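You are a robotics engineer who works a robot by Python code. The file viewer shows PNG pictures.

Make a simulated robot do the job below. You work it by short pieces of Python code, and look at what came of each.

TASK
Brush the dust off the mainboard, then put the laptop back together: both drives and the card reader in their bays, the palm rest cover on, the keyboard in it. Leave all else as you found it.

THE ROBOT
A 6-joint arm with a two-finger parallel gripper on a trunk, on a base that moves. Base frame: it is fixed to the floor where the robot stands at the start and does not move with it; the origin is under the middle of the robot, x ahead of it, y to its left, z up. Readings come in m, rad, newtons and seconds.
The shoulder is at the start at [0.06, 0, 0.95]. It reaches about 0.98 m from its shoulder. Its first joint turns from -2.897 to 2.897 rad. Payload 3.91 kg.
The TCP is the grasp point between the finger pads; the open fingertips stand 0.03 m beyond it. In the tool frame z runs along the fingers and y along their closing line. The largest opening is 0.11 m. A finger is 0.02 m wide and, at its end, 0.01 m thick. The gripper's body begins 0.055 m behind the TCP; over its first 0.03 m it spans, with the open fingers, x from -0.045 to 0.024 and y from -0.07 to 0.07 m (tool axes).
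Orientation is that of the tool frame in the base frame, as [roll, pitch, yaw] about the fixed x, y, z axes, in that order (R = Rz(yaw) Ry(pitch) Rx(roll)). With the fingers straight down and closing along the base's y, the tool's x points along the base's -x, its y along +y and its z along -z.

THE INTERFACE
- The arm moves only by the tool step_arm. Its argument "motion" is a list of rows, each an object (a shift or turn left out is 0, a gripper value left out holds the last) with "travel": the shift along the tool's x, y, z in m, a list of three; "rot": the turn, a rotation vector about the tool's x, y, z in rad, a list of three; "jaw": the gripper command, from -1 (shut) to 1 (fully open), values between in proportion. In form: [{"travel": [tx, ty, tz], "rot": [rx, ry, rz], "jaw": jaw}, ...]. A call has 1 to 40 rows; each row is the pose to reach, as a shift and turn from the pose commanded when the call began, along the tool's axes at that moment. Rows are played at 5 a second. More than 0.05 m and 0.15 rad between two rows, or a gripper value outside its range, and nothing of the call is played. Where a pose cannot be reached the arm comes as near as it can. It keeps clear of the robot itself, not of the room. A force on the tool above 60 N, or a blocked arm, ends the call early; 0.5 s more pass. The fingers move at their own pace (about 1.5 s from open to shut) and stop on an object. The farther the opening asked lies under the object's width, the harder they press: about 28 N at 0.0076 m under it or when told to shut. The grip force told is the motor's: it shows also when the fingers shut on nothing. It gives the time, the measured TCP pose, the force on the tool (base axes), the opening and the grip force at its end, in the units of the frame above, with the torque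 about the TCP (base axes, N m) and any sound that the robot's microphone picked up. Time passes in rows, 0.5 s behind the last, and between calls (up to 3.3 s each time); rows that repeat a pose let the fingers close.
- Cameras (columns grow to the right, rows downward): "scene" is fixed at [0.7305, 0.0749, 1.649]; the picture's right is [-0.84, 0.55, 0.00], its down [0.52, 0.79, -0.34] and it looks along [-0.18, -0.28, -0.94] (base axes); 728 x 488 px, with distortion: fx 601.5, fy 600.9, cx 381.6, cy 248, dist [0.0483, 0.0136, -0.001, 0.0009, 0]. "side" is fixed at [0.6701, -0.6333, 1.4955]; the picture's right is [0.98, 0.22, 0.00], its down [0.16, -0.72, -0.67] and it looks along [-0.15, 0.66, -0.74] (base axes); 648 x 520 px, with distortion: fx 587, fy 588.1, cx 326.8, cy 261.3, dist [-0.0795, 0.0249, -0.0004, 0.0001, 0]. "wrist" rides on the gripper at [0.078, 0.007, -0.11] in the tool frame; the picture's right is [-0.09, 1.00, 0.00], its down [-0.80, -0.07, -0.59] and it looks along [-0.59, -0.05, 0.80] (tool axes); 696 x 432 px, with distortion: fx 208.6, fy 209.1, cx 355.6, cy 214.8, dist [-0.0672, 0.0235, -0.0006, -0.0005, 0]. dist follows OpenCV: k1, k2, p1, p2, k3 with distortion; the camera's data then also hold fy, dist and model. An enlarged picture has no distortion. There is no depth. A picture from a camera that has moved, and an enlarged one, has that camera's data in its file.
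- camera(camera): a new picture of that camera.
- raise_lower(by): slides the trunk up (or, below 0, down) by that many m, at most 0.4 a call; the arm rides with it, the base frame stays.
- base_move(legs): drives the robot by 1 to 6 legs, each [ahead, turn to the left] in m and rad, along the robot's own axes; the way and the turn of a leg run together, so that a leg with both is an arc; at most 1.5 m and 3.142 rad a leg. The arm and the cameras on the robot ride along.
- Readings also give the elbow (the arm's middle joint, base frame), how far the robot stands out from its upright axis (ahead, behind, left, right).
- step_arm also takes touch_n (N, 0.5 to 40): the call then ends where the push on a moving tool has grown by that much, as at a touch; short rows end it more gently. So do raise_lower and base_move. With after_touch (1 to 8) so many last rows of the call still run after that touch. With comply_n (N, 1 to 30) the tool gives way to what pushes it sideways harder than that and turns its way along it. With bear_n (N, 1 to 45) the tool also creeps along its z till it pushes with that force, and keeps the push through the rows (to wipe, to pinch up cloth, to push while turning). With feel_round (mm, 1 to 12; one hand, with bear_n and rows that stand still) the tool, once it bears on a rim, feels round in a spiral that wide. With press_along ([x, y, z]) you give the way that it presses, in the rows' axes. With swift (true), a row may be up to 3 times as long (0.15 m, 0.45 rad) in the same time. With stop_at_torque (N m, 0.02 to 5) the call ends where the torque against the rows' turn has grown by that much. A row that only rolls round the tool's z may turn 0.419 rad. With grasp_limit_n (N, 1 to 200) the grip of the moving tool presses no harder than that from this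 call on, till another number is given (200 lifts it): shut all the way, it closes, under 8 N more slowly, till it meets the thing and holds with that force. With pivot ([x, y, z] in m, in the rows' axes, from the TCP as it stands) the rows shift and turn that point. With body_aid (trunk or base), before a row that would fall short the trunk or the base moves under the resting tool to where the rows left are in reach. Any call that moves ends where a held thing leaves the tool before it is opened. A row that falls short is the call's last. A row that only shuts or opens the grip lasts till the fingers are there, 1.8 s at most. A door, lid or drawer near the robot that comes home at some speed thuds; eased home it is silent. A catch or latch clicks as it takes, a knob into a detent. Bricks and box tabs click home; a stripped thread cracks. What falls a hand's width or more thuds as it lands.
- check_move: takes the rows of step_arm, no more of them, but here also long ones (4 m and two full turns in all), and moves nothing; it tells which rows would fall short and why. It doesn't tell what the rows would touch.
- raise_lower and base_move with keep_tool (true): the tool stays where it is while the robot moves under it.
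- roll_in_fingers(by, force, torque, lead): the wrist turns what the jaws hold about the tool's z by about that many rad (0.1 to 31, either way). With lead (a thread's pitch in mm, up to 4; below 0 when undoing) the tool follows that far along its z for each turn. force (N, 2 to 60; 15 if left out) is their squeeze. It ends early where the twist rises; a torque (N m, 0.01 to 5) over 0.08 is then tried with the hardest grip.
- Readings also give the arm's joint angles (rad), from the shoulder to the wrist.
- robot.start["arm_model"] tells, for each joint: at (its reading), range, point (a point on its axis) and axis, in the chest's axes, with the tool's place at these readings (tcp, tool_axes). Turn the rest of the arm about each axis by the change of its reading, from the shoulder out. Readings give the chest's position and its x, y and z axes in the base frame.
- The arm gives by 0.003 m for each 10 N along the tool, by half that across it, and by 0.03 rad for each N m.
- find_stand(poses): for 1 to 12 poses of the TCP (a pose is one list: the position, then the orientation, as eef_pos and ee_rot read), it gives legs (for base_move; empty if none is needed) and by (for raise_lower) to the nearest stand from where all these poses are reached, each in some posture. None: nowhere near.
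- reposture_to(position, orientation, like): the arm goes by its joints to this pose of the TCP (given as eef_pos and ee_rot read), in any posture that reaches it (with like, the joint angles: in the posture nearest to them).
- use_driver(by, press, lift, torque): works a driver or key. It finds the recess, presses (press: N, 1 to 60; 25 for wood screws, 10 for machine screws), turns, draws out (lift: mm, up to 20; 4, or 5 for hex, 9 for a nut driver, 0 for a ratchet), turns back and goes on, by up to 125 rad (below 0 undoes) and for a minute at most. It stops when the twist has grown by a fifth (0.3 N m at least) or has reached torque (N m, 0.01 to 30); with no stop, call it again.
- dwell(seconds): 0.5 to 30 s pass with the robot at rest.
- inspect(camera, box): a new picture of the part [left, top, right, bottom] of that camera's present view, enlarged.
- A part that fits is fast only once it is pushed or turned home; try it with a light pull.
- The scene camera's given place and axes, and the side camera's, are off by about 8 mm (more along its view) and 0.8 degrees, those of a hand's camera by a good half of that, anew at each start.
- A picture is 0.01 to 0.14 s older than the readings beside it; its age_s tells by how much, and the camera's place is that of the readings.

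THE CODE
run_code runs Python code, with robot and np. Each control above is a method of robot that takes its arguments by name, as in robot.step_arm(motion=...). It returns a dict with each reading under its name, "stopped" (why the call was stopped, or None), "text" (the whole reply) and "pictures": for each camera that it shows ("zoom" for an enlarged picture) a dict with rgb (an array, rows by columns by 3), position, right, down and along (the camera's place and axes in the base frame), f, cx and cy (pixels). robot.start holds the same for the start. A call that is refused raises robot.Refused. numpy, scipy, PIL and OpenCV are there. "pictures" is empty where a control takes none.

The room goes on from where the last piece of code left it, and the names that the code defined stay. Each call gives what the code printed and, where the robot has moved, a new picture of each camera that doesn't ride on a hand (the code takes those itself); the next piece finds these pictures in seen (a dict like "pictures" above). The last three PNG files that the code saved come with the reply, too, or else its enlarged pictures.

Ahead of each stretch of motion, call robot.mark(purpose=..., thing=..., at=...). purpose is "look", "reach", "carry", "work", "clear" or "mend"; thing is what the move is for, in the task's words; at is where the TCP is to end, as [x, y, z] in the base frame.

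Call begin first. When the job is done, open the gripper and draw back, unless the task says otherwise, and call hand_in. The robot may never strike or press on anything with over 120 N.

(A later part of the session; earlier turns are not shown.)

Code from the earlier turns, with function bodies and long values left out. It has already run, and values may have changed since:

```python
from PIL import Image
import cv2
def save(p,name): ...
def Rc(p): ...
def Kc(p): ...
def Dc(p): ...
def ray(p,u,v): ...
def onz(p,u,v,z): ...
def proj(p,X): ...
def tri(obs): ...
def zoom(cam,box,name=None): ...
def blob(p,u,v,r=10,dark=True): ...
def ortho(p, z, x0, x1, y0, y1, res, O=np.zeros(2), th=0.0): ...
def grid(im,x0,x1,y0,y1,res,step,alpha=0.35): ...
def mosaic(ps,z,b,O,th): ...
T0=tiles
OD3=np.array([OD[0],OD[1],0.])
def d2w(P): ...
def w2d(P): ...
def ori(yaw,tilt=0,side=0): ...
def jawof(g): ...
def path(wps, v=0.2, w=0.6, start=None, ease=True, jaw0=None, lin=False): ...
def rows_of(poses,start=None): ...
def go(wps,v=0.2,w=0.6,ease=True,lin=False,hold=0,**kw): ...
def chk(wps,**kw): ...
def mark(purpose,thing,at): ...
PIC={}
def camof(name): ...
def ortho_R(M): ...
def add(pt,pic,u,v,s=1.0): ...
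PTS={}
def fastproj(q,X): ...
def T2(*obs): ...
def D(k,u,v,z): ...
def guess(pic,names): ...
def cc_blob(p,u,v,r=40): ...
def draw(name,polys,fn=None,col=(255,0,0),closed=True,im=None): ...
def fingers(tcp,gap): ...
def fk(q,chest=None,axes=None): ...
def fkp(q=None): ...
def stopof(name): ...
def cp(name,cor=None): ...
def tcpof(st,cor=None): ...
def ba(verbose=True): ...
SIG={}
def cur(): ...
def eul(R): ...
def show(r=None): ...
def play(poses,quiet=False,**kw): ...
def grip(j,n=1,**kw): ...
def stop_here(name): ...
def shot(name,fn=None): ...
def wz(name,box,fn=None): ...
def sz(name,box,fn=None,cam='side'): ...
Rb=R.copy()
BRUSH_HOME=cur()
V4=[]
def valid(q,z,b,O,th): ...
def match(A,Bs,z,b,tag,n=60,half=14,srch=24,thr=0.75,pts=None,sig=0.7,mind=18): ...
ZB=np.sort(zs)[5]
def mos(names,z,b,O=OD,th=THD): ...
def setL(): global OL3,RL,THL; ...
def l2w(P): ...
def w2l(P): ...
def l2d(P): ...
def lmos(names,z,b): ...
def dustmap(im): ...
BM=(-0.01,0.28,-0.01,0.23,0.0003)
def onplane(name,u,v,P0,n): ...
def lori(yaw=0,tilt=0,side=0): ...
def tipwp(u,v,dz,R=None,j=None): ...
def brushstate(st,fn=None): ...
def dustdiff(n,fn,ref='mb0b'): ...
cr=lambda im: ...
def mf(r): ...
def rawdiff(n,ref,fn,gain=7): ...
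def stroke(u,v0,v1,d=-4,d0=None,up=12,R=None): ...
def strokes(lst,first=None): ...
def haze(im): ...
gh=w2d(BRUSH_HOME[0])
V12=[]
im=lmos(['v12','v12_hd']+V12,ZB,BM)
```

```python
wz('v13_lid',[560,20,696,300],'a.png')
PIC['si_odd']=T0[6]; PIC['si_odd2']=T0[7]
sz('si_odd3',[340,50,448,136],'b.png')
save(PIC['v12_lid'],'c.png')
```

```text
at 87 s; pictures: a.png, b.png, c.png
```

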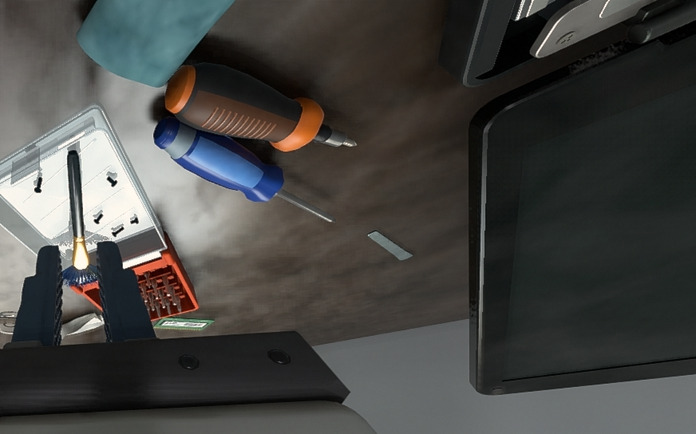

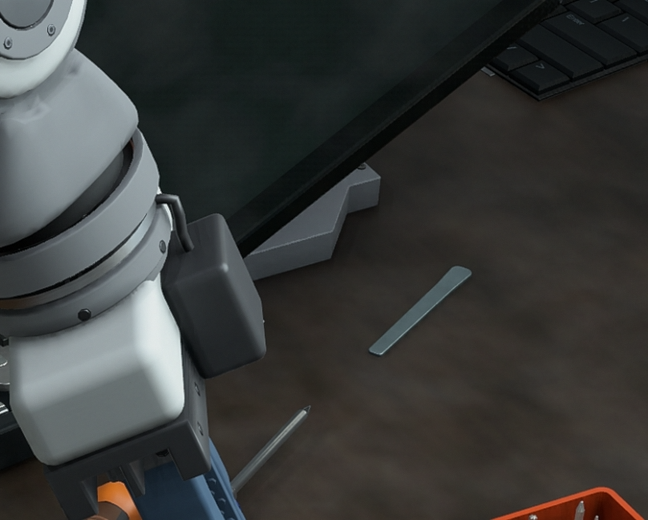

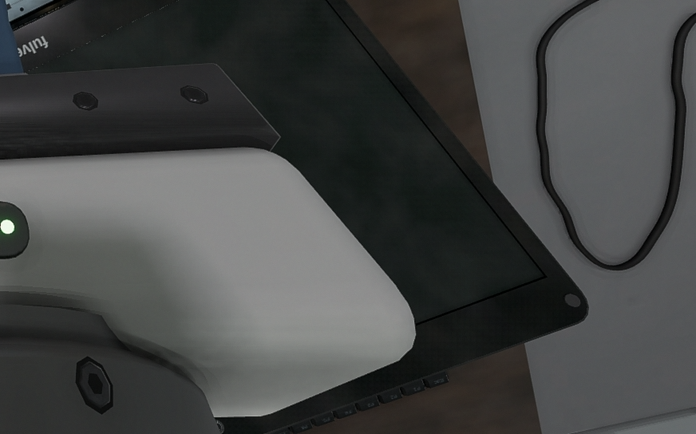

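```python
o=[]
for A in ('v12_t10','v12_t11','v12_t21','v12_t12'):
    o+=match(A,['si_11','v4_t10','v4_t11','v4_t21'],ZB+0.0005,(0.13,0.42,0.02,0.26,0.0003),'mc',n=22,half=16,srch=10,thr=0.8,mind=30)
print(len(o)); ba()
BL=(-0.02,0.40,-0.05,0.29,0.00033)
Image.fromarray(grid(lmos(['v12','v12_hd','v12_hinge','v12_odd']+V12,ZB+0.004,BL),*BL,0.02,0.12)).save('a.png')
Image.fromarray(grid(lmos(['v4']+V4,ZB+0.004,BL),*BL,0.02,0.12)).save('b.png')
for i,t_ in enumerate(T0): PIC['si_T%d'%i]=t_
Image.fromarray(grid(lmos(['si_T%d'%i for i in range(9)],ZB+0.004,BL),*BL,0.02,0.12)).save('c.png')
```

```text
67
side [ 1.2  0.4 -2. ] [-0.14  0.23  0.22]
scene [ 2.  -2.  19.1] [-0.18  0.09 -0.28]
wrist [-5.4  1.7 -6. ] [-0.21  0.15 -0.02]
@v1 [-0.2  0.2  0.2] [-0.02  0.04  0.  ]
@v12 [-0.1  0.2  0.3] [ 0.01 -0.02 -0.03]
@v2 [ 0.6 -0.2 -0.2] [-0.03 -0.05 -0.02]
@v4 [-0.2 -0.3 -0.2] [ 0.    0.04 -0.  ]
@wr0 [0.  0.1 0. ] [ 0.02 -0.02  0.02]
rms {'mb0b': (28, 0.14), 'sc_pr': (26, 0.08), 'si_11': (6, 0.09), 'si_br': (8, 1.81), 'si_hand2': (1, 0.34), 'si_pr': (26, 0.07), 'v12_t10': (21, 0.06), 'v12_t11': (18, 0.13), 'v12_t12': (6, 0.14), 'v12_t21': (14, 0.07), 'v1_br': (8, 0.9), 'v1_pr': (26, 0.23), 'v2_br': (7, 0.89), 'v2_pr': (19, 0.1), 'v2_sd': (2, 0.11), 'v4_t10': (27, 0.07), 'v4_t11': (29, 0.12), 'v4_t21': (33, 0.1), 'wr0': (5, 0.43), 'wr0_br': (4, 1.14)}
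v2_f [-0.6 -0.6]; v2_f [-0.4  0.6]; si_hand2 [-0.9 -3.6]; si_hand1 [0.8 0.3]; sc_hand1 [-0.6 -2.4];
at 87 s; pictures: a.png, b.png, c.png
```

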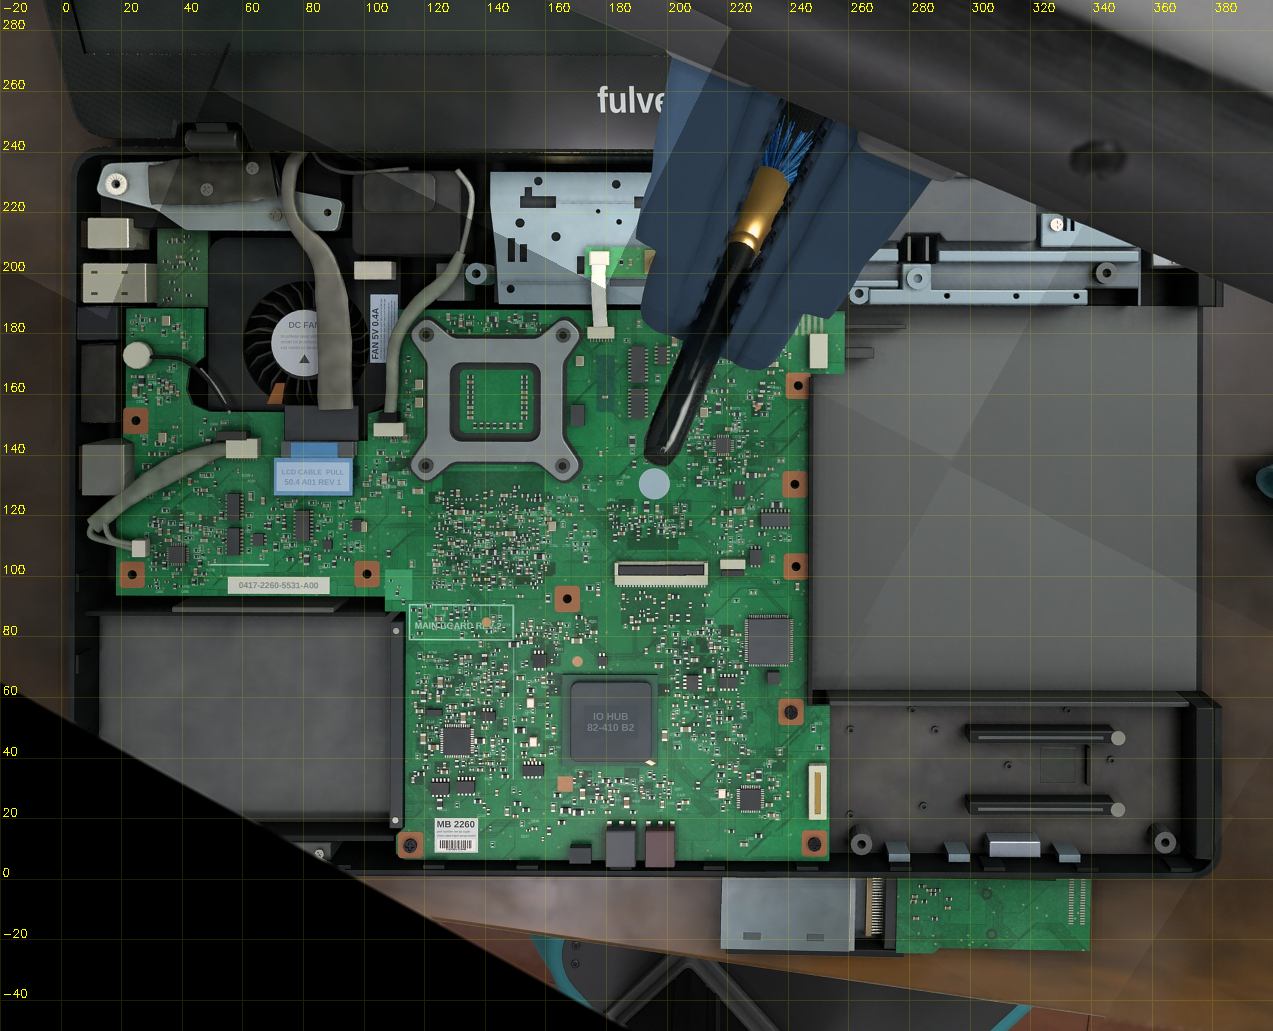

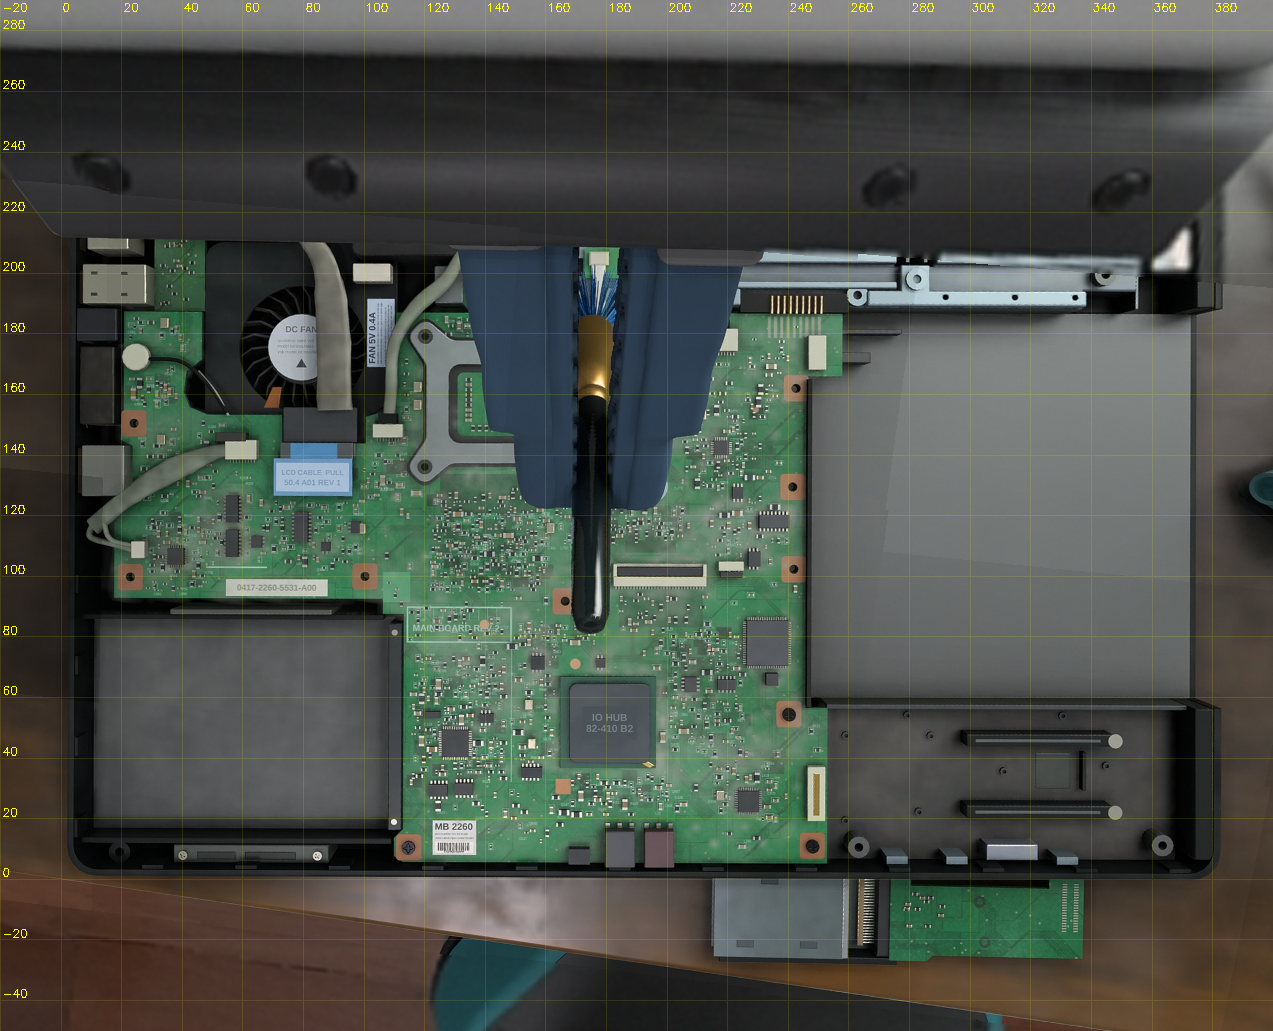

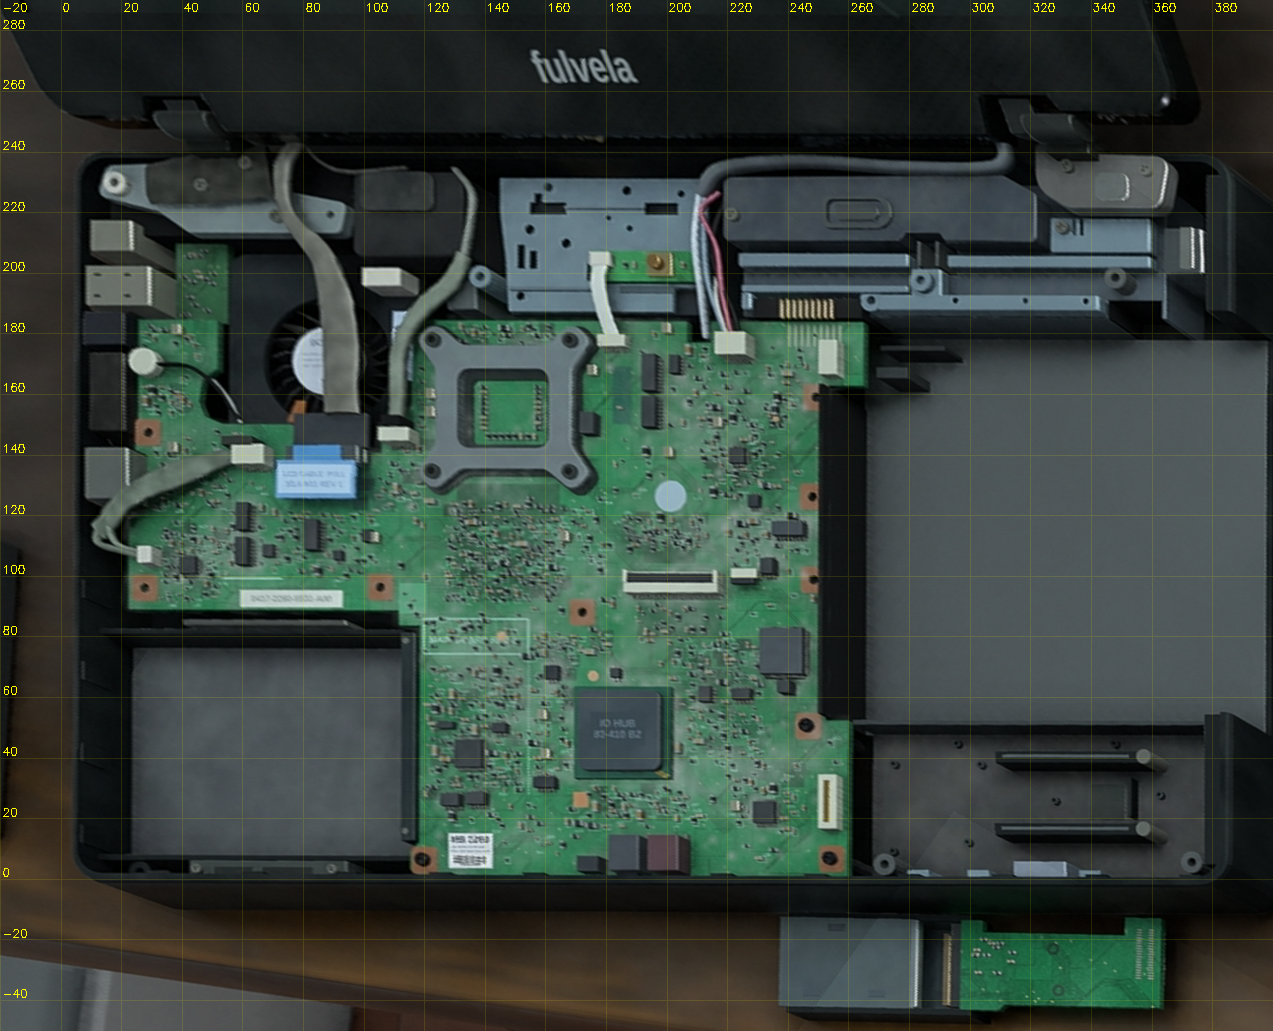

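```python
def up(name,fn,k=1.6,gam=0.7):
    im=(255*(PIC[name]['rgb']/255.)**gam).astype(np.uint8); Image.fromarray(cv2.resize(im,None,fx=k,fy=k,interpolation=cv2.INTER_CUBIC)).save(fn)
up('v11_hd','a.png',2); up('v4_hd','b.png',2,0.55); up('si_hd','c.png',2,0.55)
```

```text
at 87 s; pictures: a.png, b.png, c.png
```

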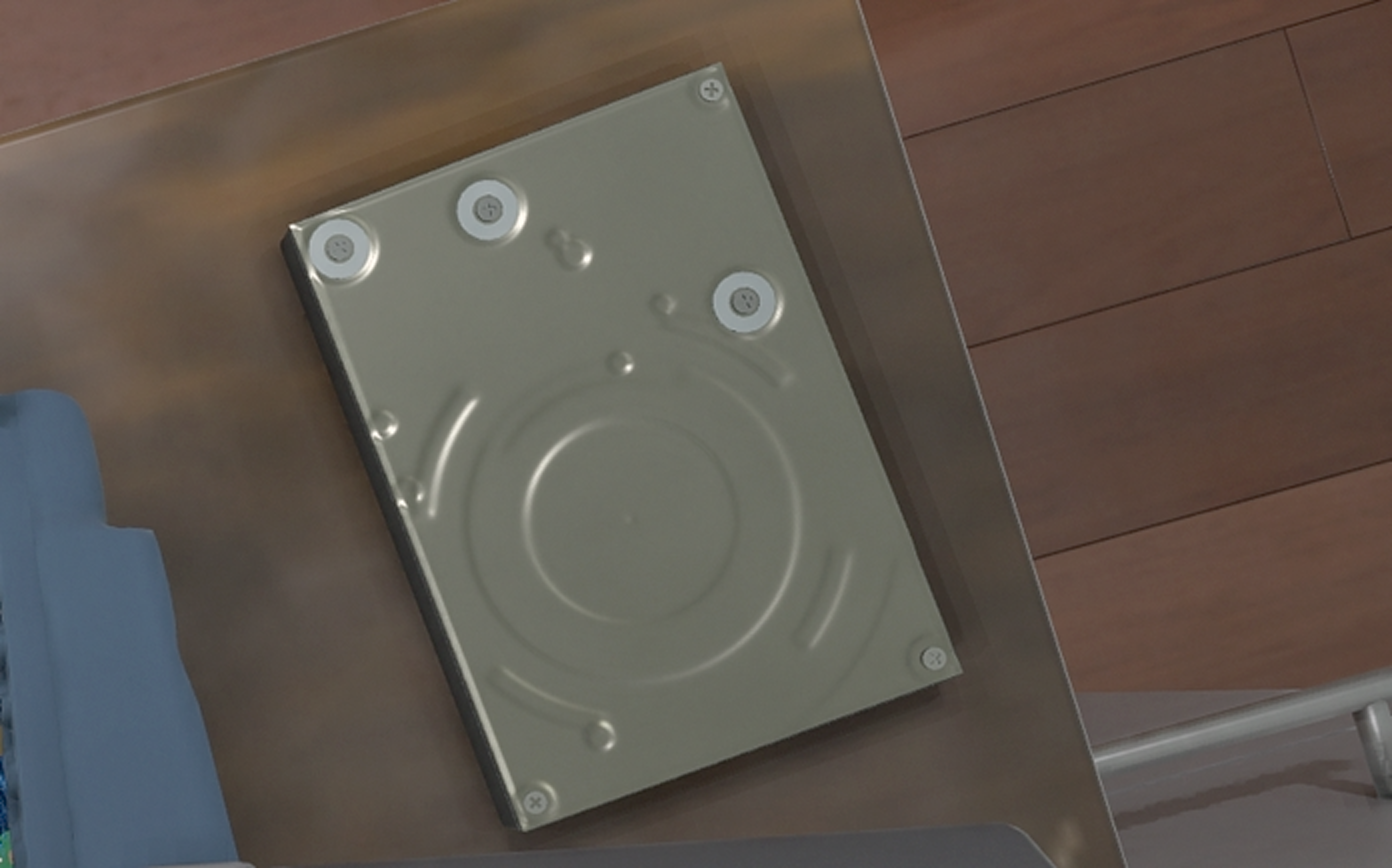

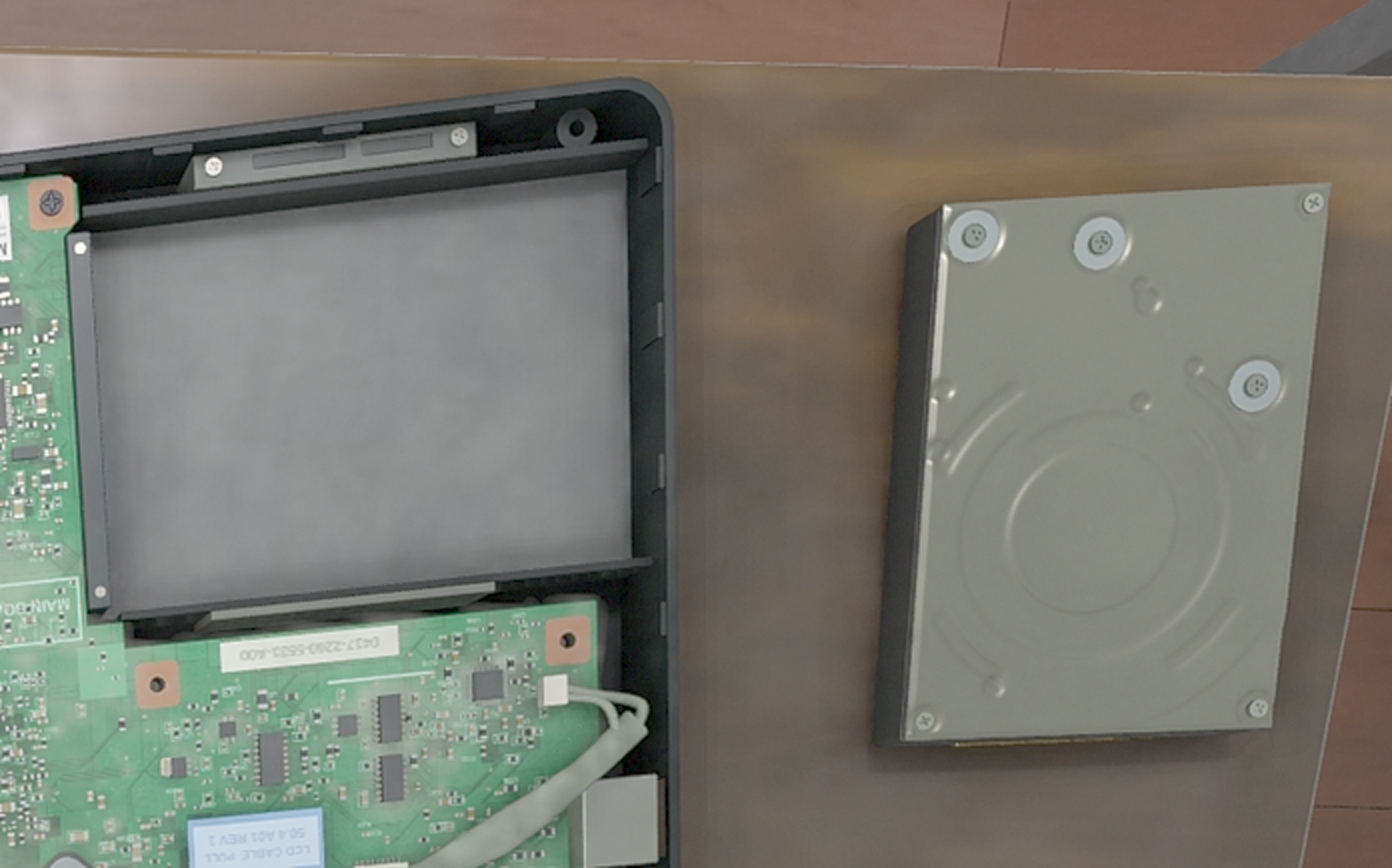

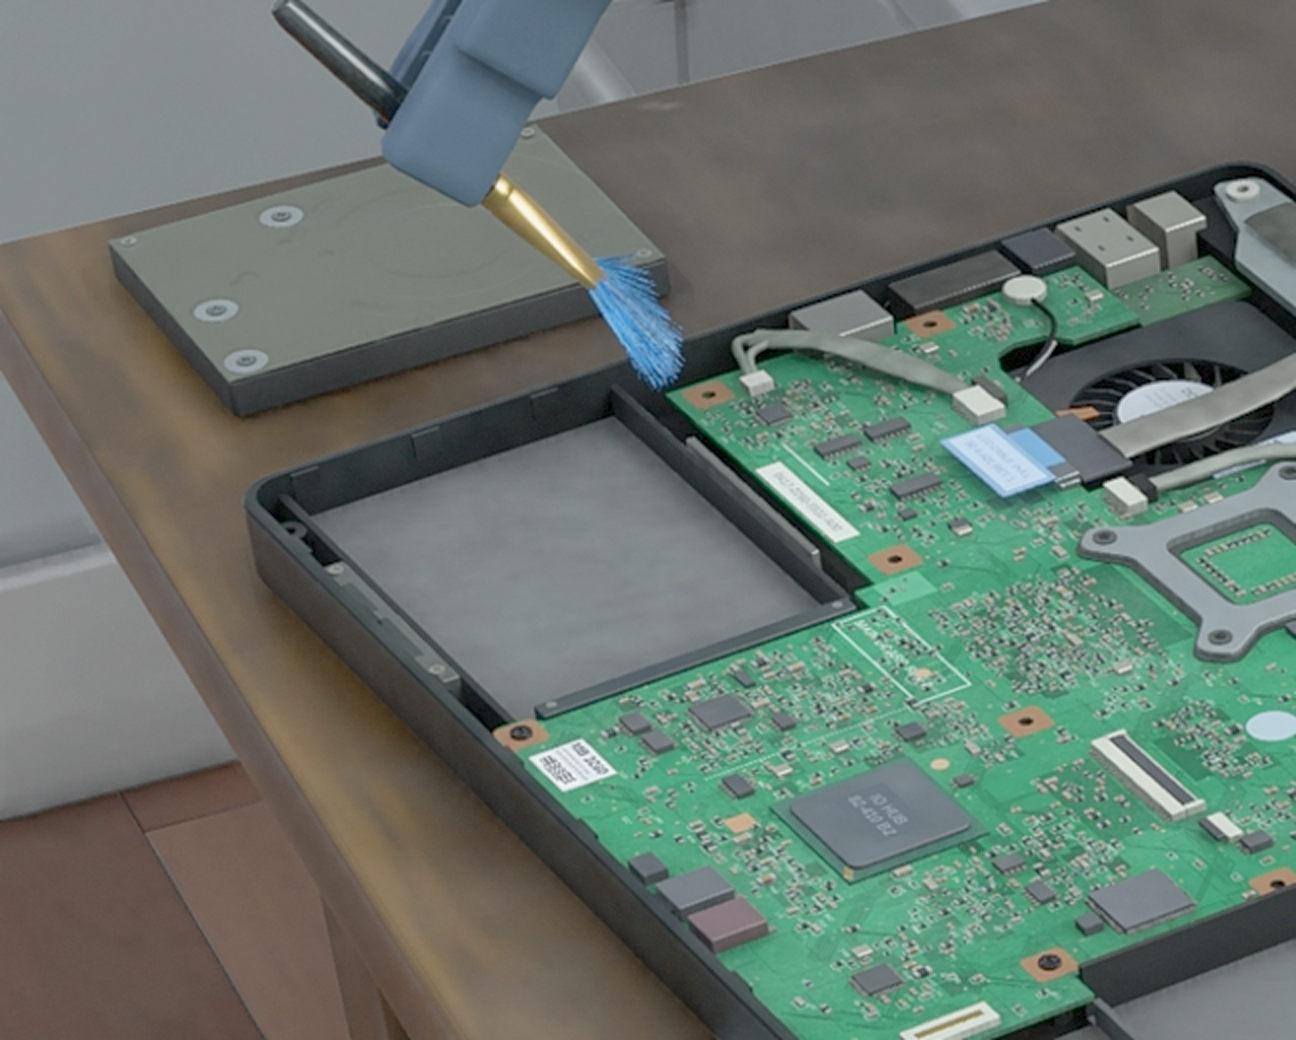

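```python
def TL(name,*obs,k=2.0,pr=True):
    X,e=tri([(cp(n),(u+0.5)/k-0.5,(v+0.5)/k-0.5) for n,u,v in obs]); 
    if pr: print('%-10s L'%name,(w2l(X)*1000).round(1),'D',(w2d(X)*1000).round(1),'err',(e*1000).round(1))
    return X
def PL(name,n,u,v,z,k=2.0):
    X=onz(cp(n),(u+0.5)/k-0.5,(v+0.5)/k-0.5,z); print('%-10s L'%name,(w2l(X)*1000).round(1),'D',(w2d(X)*1000).round(1)); return X
HD={}
HD['FR']=TL('FR',('v11_hd',289,225),('v4_hd',943,205),('si_hd',228,380))
HD['FL']=TL('FL',('v11_hd',721,63),('v4_hd',1331,183),('si_hd',107,240))
HD['RL']=TL('RL',('v11_hd',962,673),('v4_hd',1272,727),('si_hd',536,124))
HD['RR']=TL('RR',('v11_hd',522,831),('v4_hd',901,742),('si_hd',666,258))
TL('s1',('v11_hd',340,248),('v4_hd',974,236),('si_hd',246,360))
TL('s2',('v11_hd',488,208),('v4_hd',1100,242),('si_hd',216,310))
TL('s3',('v11_hd',745,301),('v4_hd',1256,385),('si_hd',282,215))
TL('FRbot',('v11_hd',281,245),('v4_hd',907,232),('si_hd',238,418))
TL('sockA',('v4_hd',80,247),('si_hd',550,706)); TL('sockB',('v4_hd',101,592),('si_hd',836,604))
TL('floorRL',('v4_hd',631,558),('si_hd',615,417)); TL('floorFL',('v4_hd',626,170),('si_hd',310,515))
TL('ribRL',('v4_hd',649,562),('si_hd',614,387)); TL('ribFL',('v4_hd',647,143),('si_hd',281,495))
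TL('brkA',('v4_hd',460,136),('si_hd',336,569)); TL('brkB',('v4_hd',213,166),('si_hd',435,670))
TL('plateL',('v4_hd',496,586),('si_hd',692,438)); TL('plateR',('v4_hd',212,615),('si_hd',816,550))
TL('boss',('v4_hd',577,127),('si_hd',292,529));
```

```text
FR         L [-53.4  25.  760.7] D [100.7  32.9 760.7] err [0.4 0.4 0.2]
FL         L [-122.7   29.5  760.5] D [ 31.4  27.8 760.5] err [0.4 0.4 0.2]
RL         L [-116.1  128.4  760.3] D [ 24.4 126.7 760.3] err [0.3 0.3 0.1]
RR         L [-47.1 124.1 760.1] D [ 93.3 131.9 760.1] err [0.3 0.2 0.1]
s1         L [-58.8  31.5 760.9] D [ 94.4  38.6 760.9] err [0.3 0.3 0.1]
s2         L [-81.5  35.3 760.9] D [ 71.4  39.2 760.9] err [0.3 0.3 0.1]
s3         L [-110.    64.3  761.2] D [ 39.2  64.1 761.2] err [0.3 0.3 0.2]
FRbot      L [-53.7  25.5 751.8] D [100.3  33.4 751.8] err [0.4 0.5 0.2]
sockA      L [109.2  17.4 768.2] D [262.8  47.8 768.2] err [0.1 0.1]
sockB      L [109.3  80.8 768.5] D [254.1 110.5 768.5] err [0. 0.]
floorRL    L [  4.9  84.1 760.3] D [150.3  99.4 760.3] err [0.7 0.7]
floorFL    L [  6.2  13.9 762.3] D [161.3  30.2 762.3] err [1.1 1.1]
ribRL      L [  4.3  85.8 765.9] D [149.5 101.1 765.9] err [0. 0.]
ribFL      L [  3.6  10.5 766. ] D [159.1  26.4 766. ] err [0.1 0.1]
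brkA       L [ 38.3   6.1 767.6] D [194.1  26.8 767.6] err [0.2 0.2]
brkB       L [ 83.4   5.6 767.3] D [238.8  32.5 767.3] err [0. 0.]
plateL     L [ 34.4  87.9 767.7] D [179.  107.2 767.7] err [0.4 0.4]
plateR     L [ 88.3  87.5 768.1] D [232.5 114.3 768.1] err [0.2 0.2]
boss       L [ 16.5   6.5 766. ] D [172.4  24.2 766. ] err [0.4 0.4]
at 87 s; pictures: none, as the robot has not moved
```

```python
def gm(im,g=0.55): return (255*(im/255.)**g).astype(np.uint8)
def panel(lists,z,b,step,fn,cols=2,g=0.55,al=0.18,polys=None):
    ims=[]
    for i,l in enumerate(lists):
        zz=z[i] if hasattr(z,'__len__') else z
        im=grid(gm(lmos(l,zz,b),g),*b,step,al)
        for P in (polys or []):
            uv=np.array([[(x-b[0])/b[4],(b[3]-y)/b[4]] for x,y in np.array(P)[:,:2]]); cv2.polylines(im,[np.round(uv*16).astype(np.int32)],True,(255,0,0),1,cv2.LINE_AA,4)
        cv2.putText(im,'%s z=%.4f'%(l[-1],zz),(40,im.shape[0]-8),cv2.FONT_HERSHEY_SIMPLEX,0.5,(255,80,80),1); ims.append(im)
    while len(ims)%cols: ims.append(np.zeros_like(ims[0]))
    Image.fromarray(np.vstack([np.hstack(ims[i:i+cols]) for i in range(0,len(ims),cols)])).save(fn)
bb=(-0.01,0.125,-0.01,0.10,0.0002)
L4=[['v4_hd']+V4,['si_hd'],['v11_bay'],['v12_hd']+V12]
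panel(L4,0.766,bb,0.01,'a.png'); panel(L4,0.774,bb,0.01,'b.png'); panel(L4,0.7605,bb,0.01,'c.png')
```

```text
at 87 s; pictures: a.png, b.png, c.png
```

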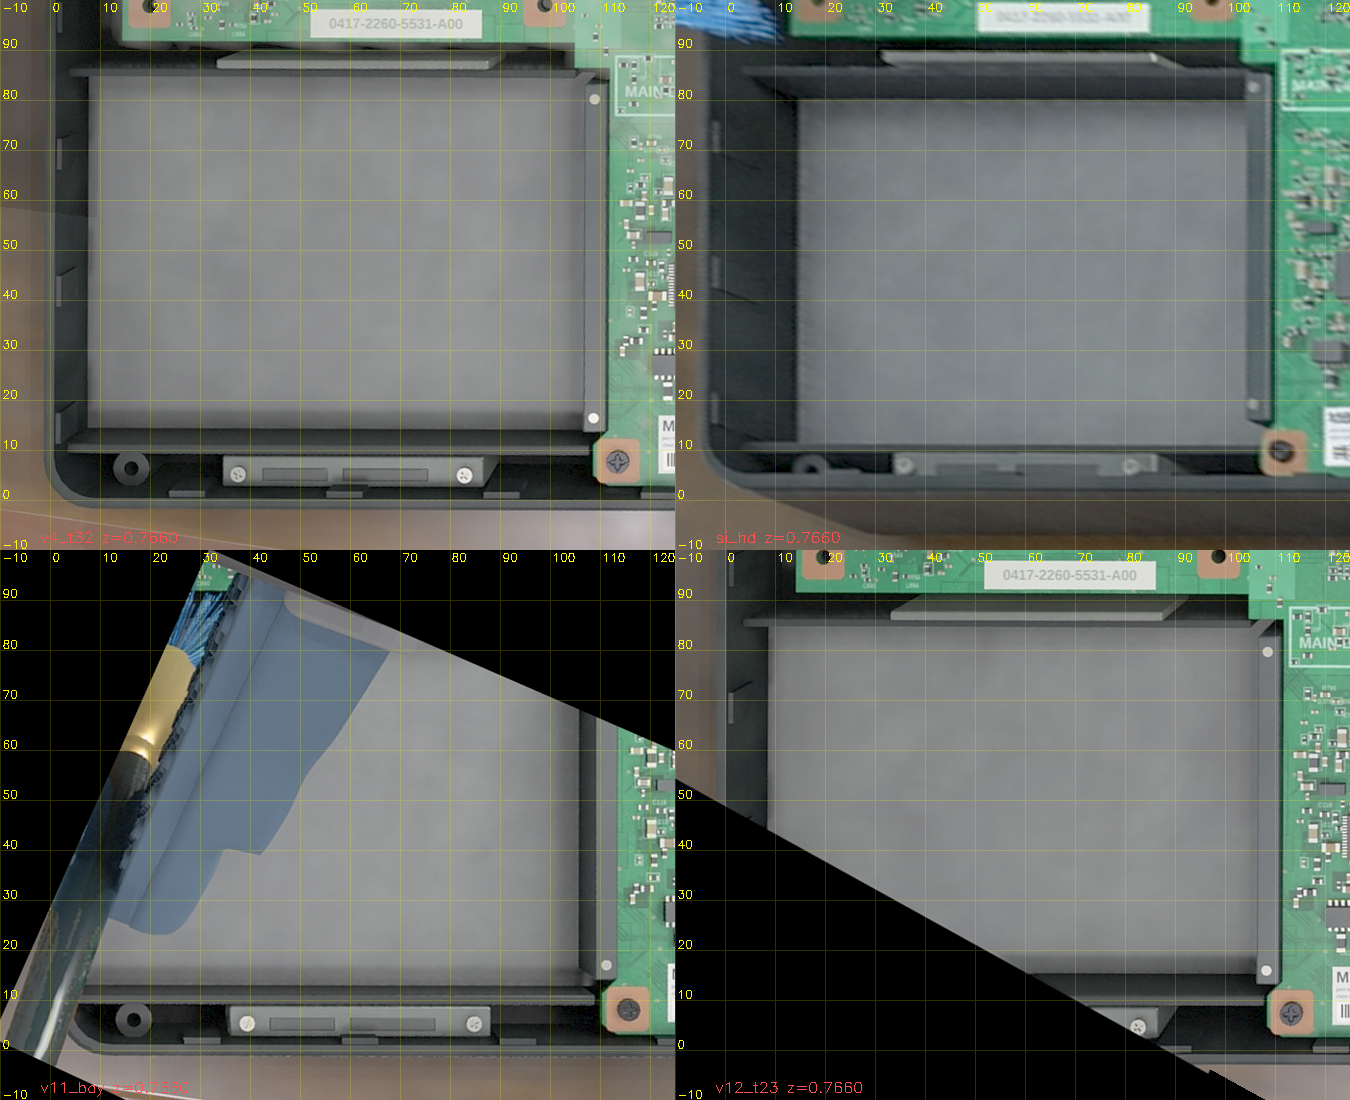

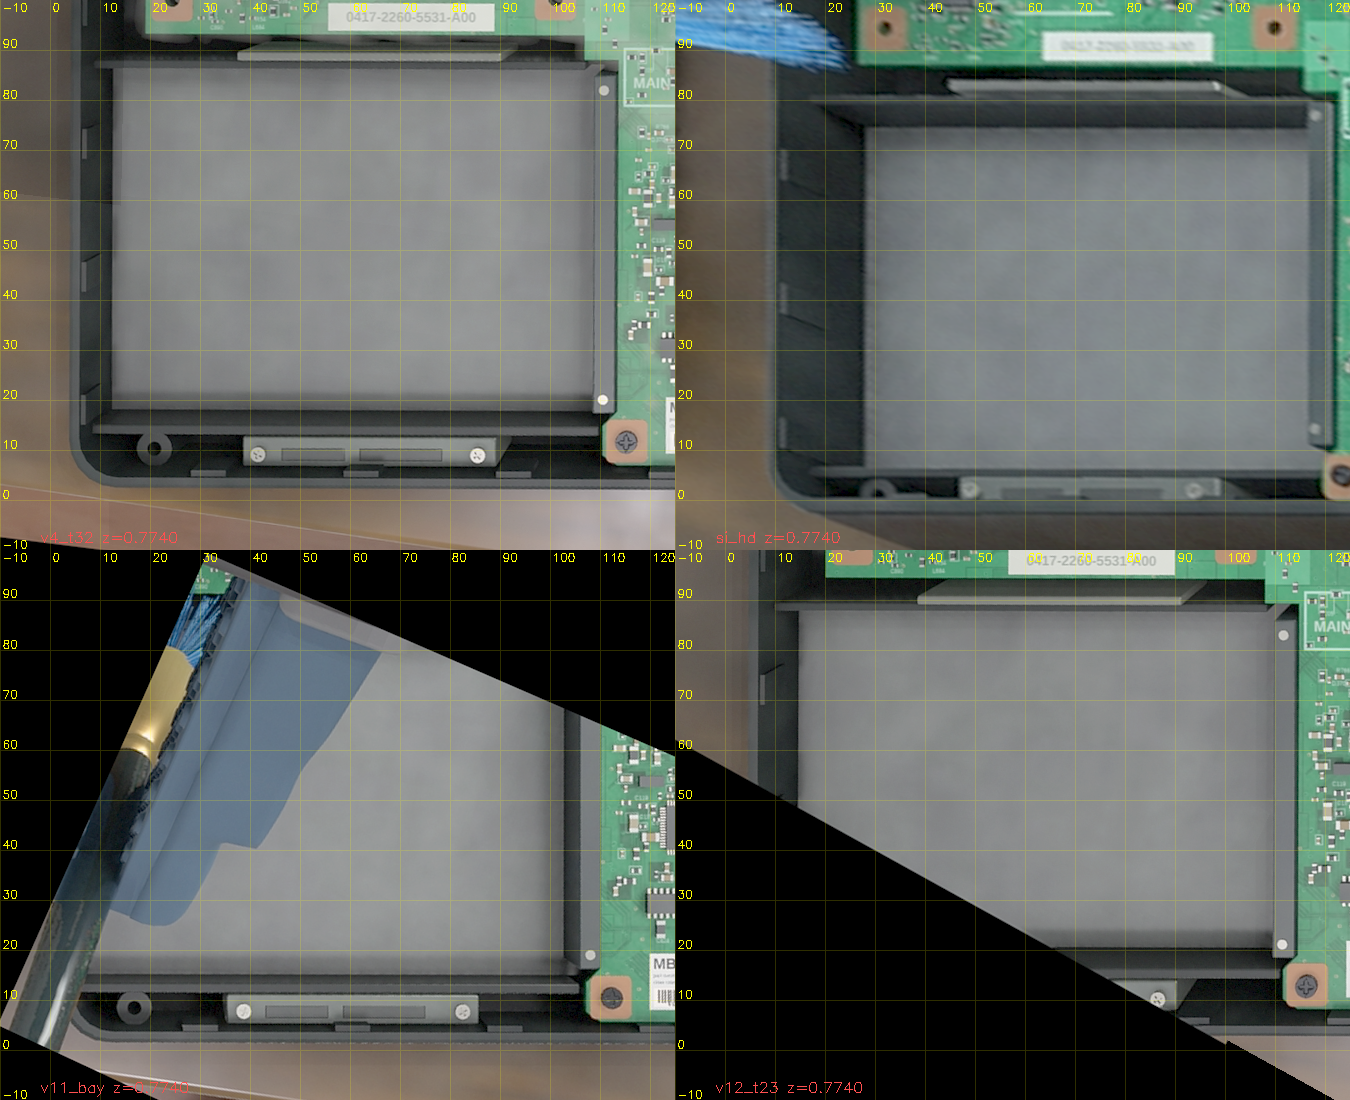

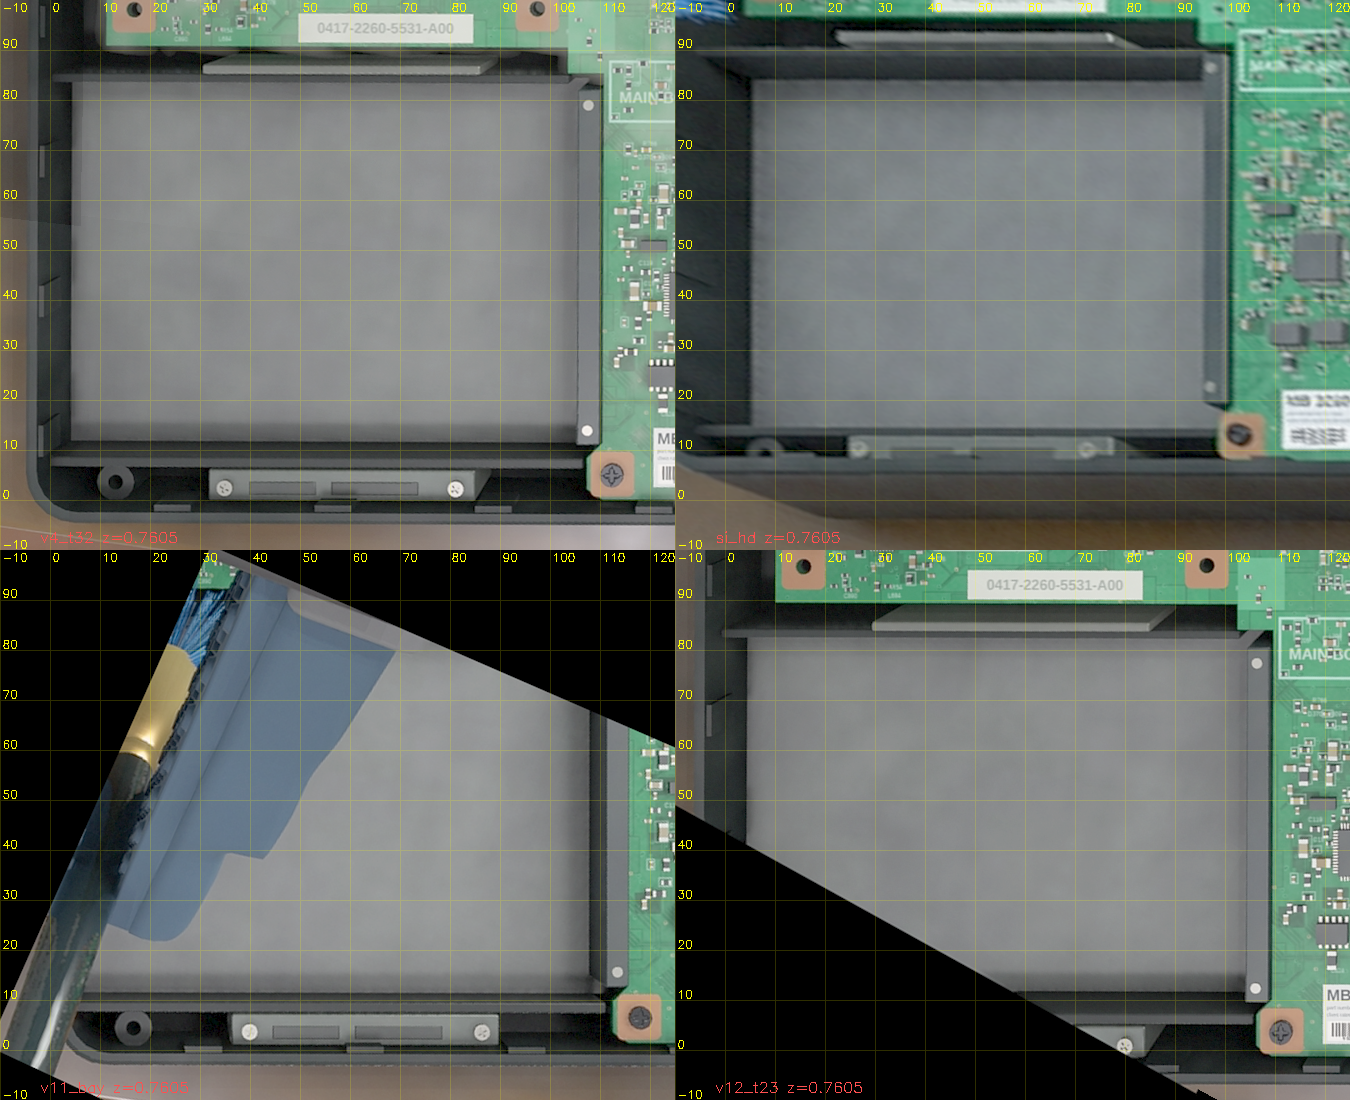

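```python
hc=np.mean([HD[k] for k in('FR','FL','RL','RR')],0); hdir=w2d(HD['RR']+HD['RL']+OD3)-w2d(HD['FR']+HD['FL']+OD3)
hyaw=np.degrees(np.arctan2(-hdir[0],hdir[1])); hcd=w2d(hc); print(hcd,hyaw)
Rh=ori(hyaw)
wp=[((0.60,0.22,0.875),ori(-22,15),jawof(0.03)),((0.20,0.11,0.875),ori(0,2),jawof(0.08)),((hcd[0],hcd[1],0.825),Rh,jawof(0.086))]
chk(wp)
mark('reach','hard drive',(hcd[0],hcd[1],0.786))
go(wp,v=[0.15,0.22,0.12])
shot('v14','a.png'); wz('v14_hd',[255,60,455,240],'b.png'); wz('v14_lap',[60,20,280,240],'c.png')
```

```text
[0.0625 0.0798 0.7604] 4.16539583634846
every row is in reach
t 91.8 cmd [0.0625 0.0798 0.825 ] [4.2 0.  0. ] | fk [0.0646 0.0771 0.8248] [ 4.3 -0.  -0.2] | read [0.063  0.0771 0.8232] 
   F [-0.6  0.1 -0.7] T [-0.   -0.04  0.  ] gap 0.0863 grip 0.0 q [-1.604, 0.785, 0.0, 1.384, -0.003, 0.976, 0.84] stop: None []
at 92 s; pictures: scene, side, a.png, b.png, c.png
```

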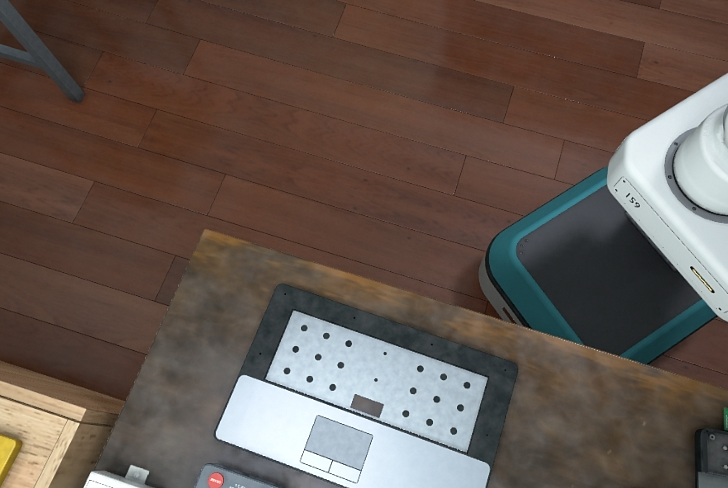

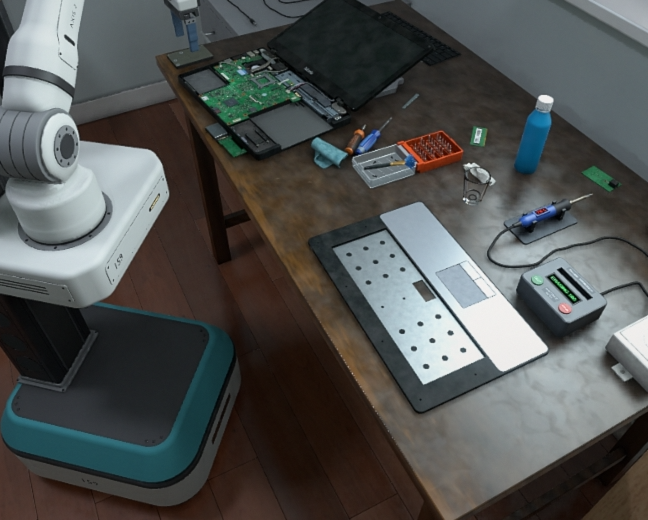

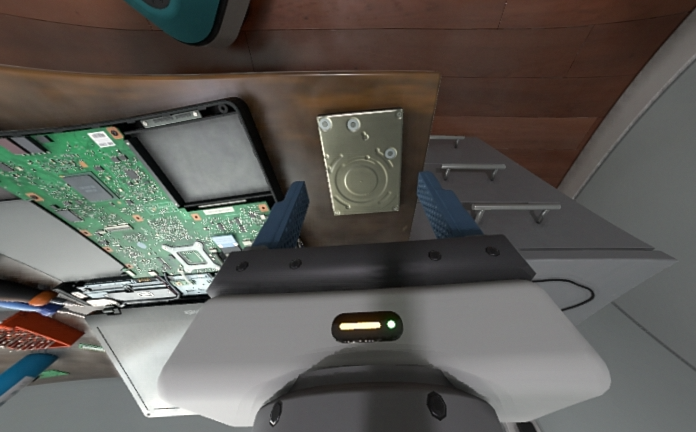

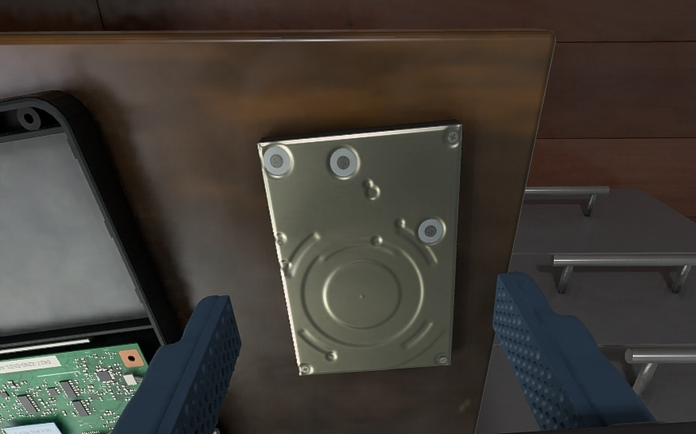

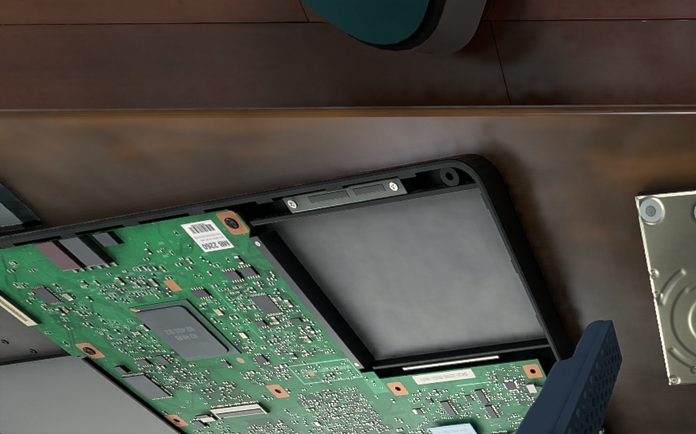

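```python
def h2(a): return ((a[0]+0.5)/2-0.5,(a[1]+0.5)/2-0.5)
for n,a,b,c,d in [('hs1',(340,248),(974,236),(246,360),(276,161)),('hs2',(488,208),(1100,242),(216,310),(343.5,162)),('hs3',(745,301),(1256,385),(282,215),(431,230.5)),('hs4',(711,90),(1314,203),(127,241),(453,136)),('hs5',(933,658),(1258,708),(529,132),(443,360.5)),('hs6',(536,802),(925,720),(643,253),(306,369.5))]:
    add(n,'v11_hd',*h2(a),0.7); add(n,'v4_hd',*h2(b),0.7); add(n,'si_hd',*h2(c),0.8); add(n,'v14_hd',*d,0.8)
o=match('v14_lap',['v12_t10','v12_t11','v12_t21'],ZB+0.0003,(0.13,0.42,0.02,0.26,0.0004),'md',n=30,half=16,srch=12,thr=0.75,mind=25)
print(len(o)); SIG['@v14']=(0.002,0.004); ba()
t,Rt=tcpof('v14'); print(w2d(t),eul(Rt))
for n in ['hs%d'%i for i in range(1,7)]: print(n,(w2d(PTS[n])*1000).round(1))
```

```text
5
side [ 2.2  0.7 -1.2] [-0.12  0.19  0.22]
scene [ 2.  -1.9 19.5] [-0.19  0.09 -0.3 ]
wrist [-5.4  1.7 -5.9] [-0.21  0.15 -0.03]
@v1 [-0.2  0.2  0.1] [-0.01  0.05  0.01]
@v11 [-0.1  0.2  0.1] [ 0.01  0.02 -0.02]
@v12 [-0.2  0.1  0.3] [ 0.01 -0.02 -0.02]
@v14 [ 0.9  0.8 -0.8] [-0.04  0.   -0.  ]
@v2 [ 0.6 -0.2 -0.3] [-0.02 -0.05 -0.01]
@v4 [-0.3 -0.4 -0.2] [-0.01  0.01  0.01]
@wr0 [0.1 0.1 0.1] [ 0.02 -0.03  0.02]
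rms {'mb0b': (28, 0.15), 'sc_pr': (26, 0.08), 'si_11': (6, 0.09), 'si_br': (8, 1.85), 'si_hand2': (1, 0.36), 'si_hd': (6, 0.42), 'si_pr': (26, 0.07), 'v11_hd': (6, 0.19), 'v12_t10': (24, 0.06), 'v12_t11': (19, 0.13), 'v12_t12': (6, 0.14), 'v12_t21': (15, 0.07), 'v14_hd': (6, 0.21), 'v14_lap': (5, 0.12), 'v1_br': (8, 0.9), 'v1_pr': (26, 0.23), 'v2_br': (7, 0.88), 'v2_pr': (19, 0.1), 'v2_sd': (2, 0.11), 'v4_hd': (6, 0.22), 'v4_t10': (27, 0.07), 'v4_t11': (29, 0.12), 'v4_t21': (33, 0.1), 'wr0': (5, 0.43), 'wr0_br': (4, 1.15)}
v2_f [-0.7 -0.5]; v2_f [-0.3  0.7]; si_hand2 [-0.9 -3.7]; si_hand1 [0.7 0.2]; sc_hand1 [-0.5 -2.5]; 
[0.0646 0.0783 0.8241] [ 4.2705 -0.0434 -0.2615]
hs1 [ 94.5  38.5 760.9]
hs2 [ 71.3  39.1 760.8]
hs3 [ 38.8  63.8 760.8]
hs4 [ 34.2  31.4 760.8]
hs5 [ 28.2 123.2 760.9]
hs6 [ 90.1 127.8 760.8]
at 92 s; pictures: none, as the robot has not moved
```

```python
go([((0.0612,0.0805,0.7866),Rh,jawof(0.082))],v=0.05)
shot('v15'); wz('v15_hd',[255,60,455,240],'a.png'); sz('si_15',[150,15,258,101],'b.png')
```

```text
t 94.0 cmd [0.0612 0.0805 0.7866] [4.2 0.  0. ] | fk [0.061 0.08  0.787] [ 4.3 -0.2  0.1] | read [0.0594 0.0792 0.7858] 
   F [ 0.2  0.6 -0.3] T [ 0.02 -0.01  0.01] gap 0.0822 grip 0.0 q [-1.602, 0.845, 0.0, 1.382, 0.005, 0.915, 0.833] stop: None []
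at 94 s; pictures: scene, side, a.png, b.png
```

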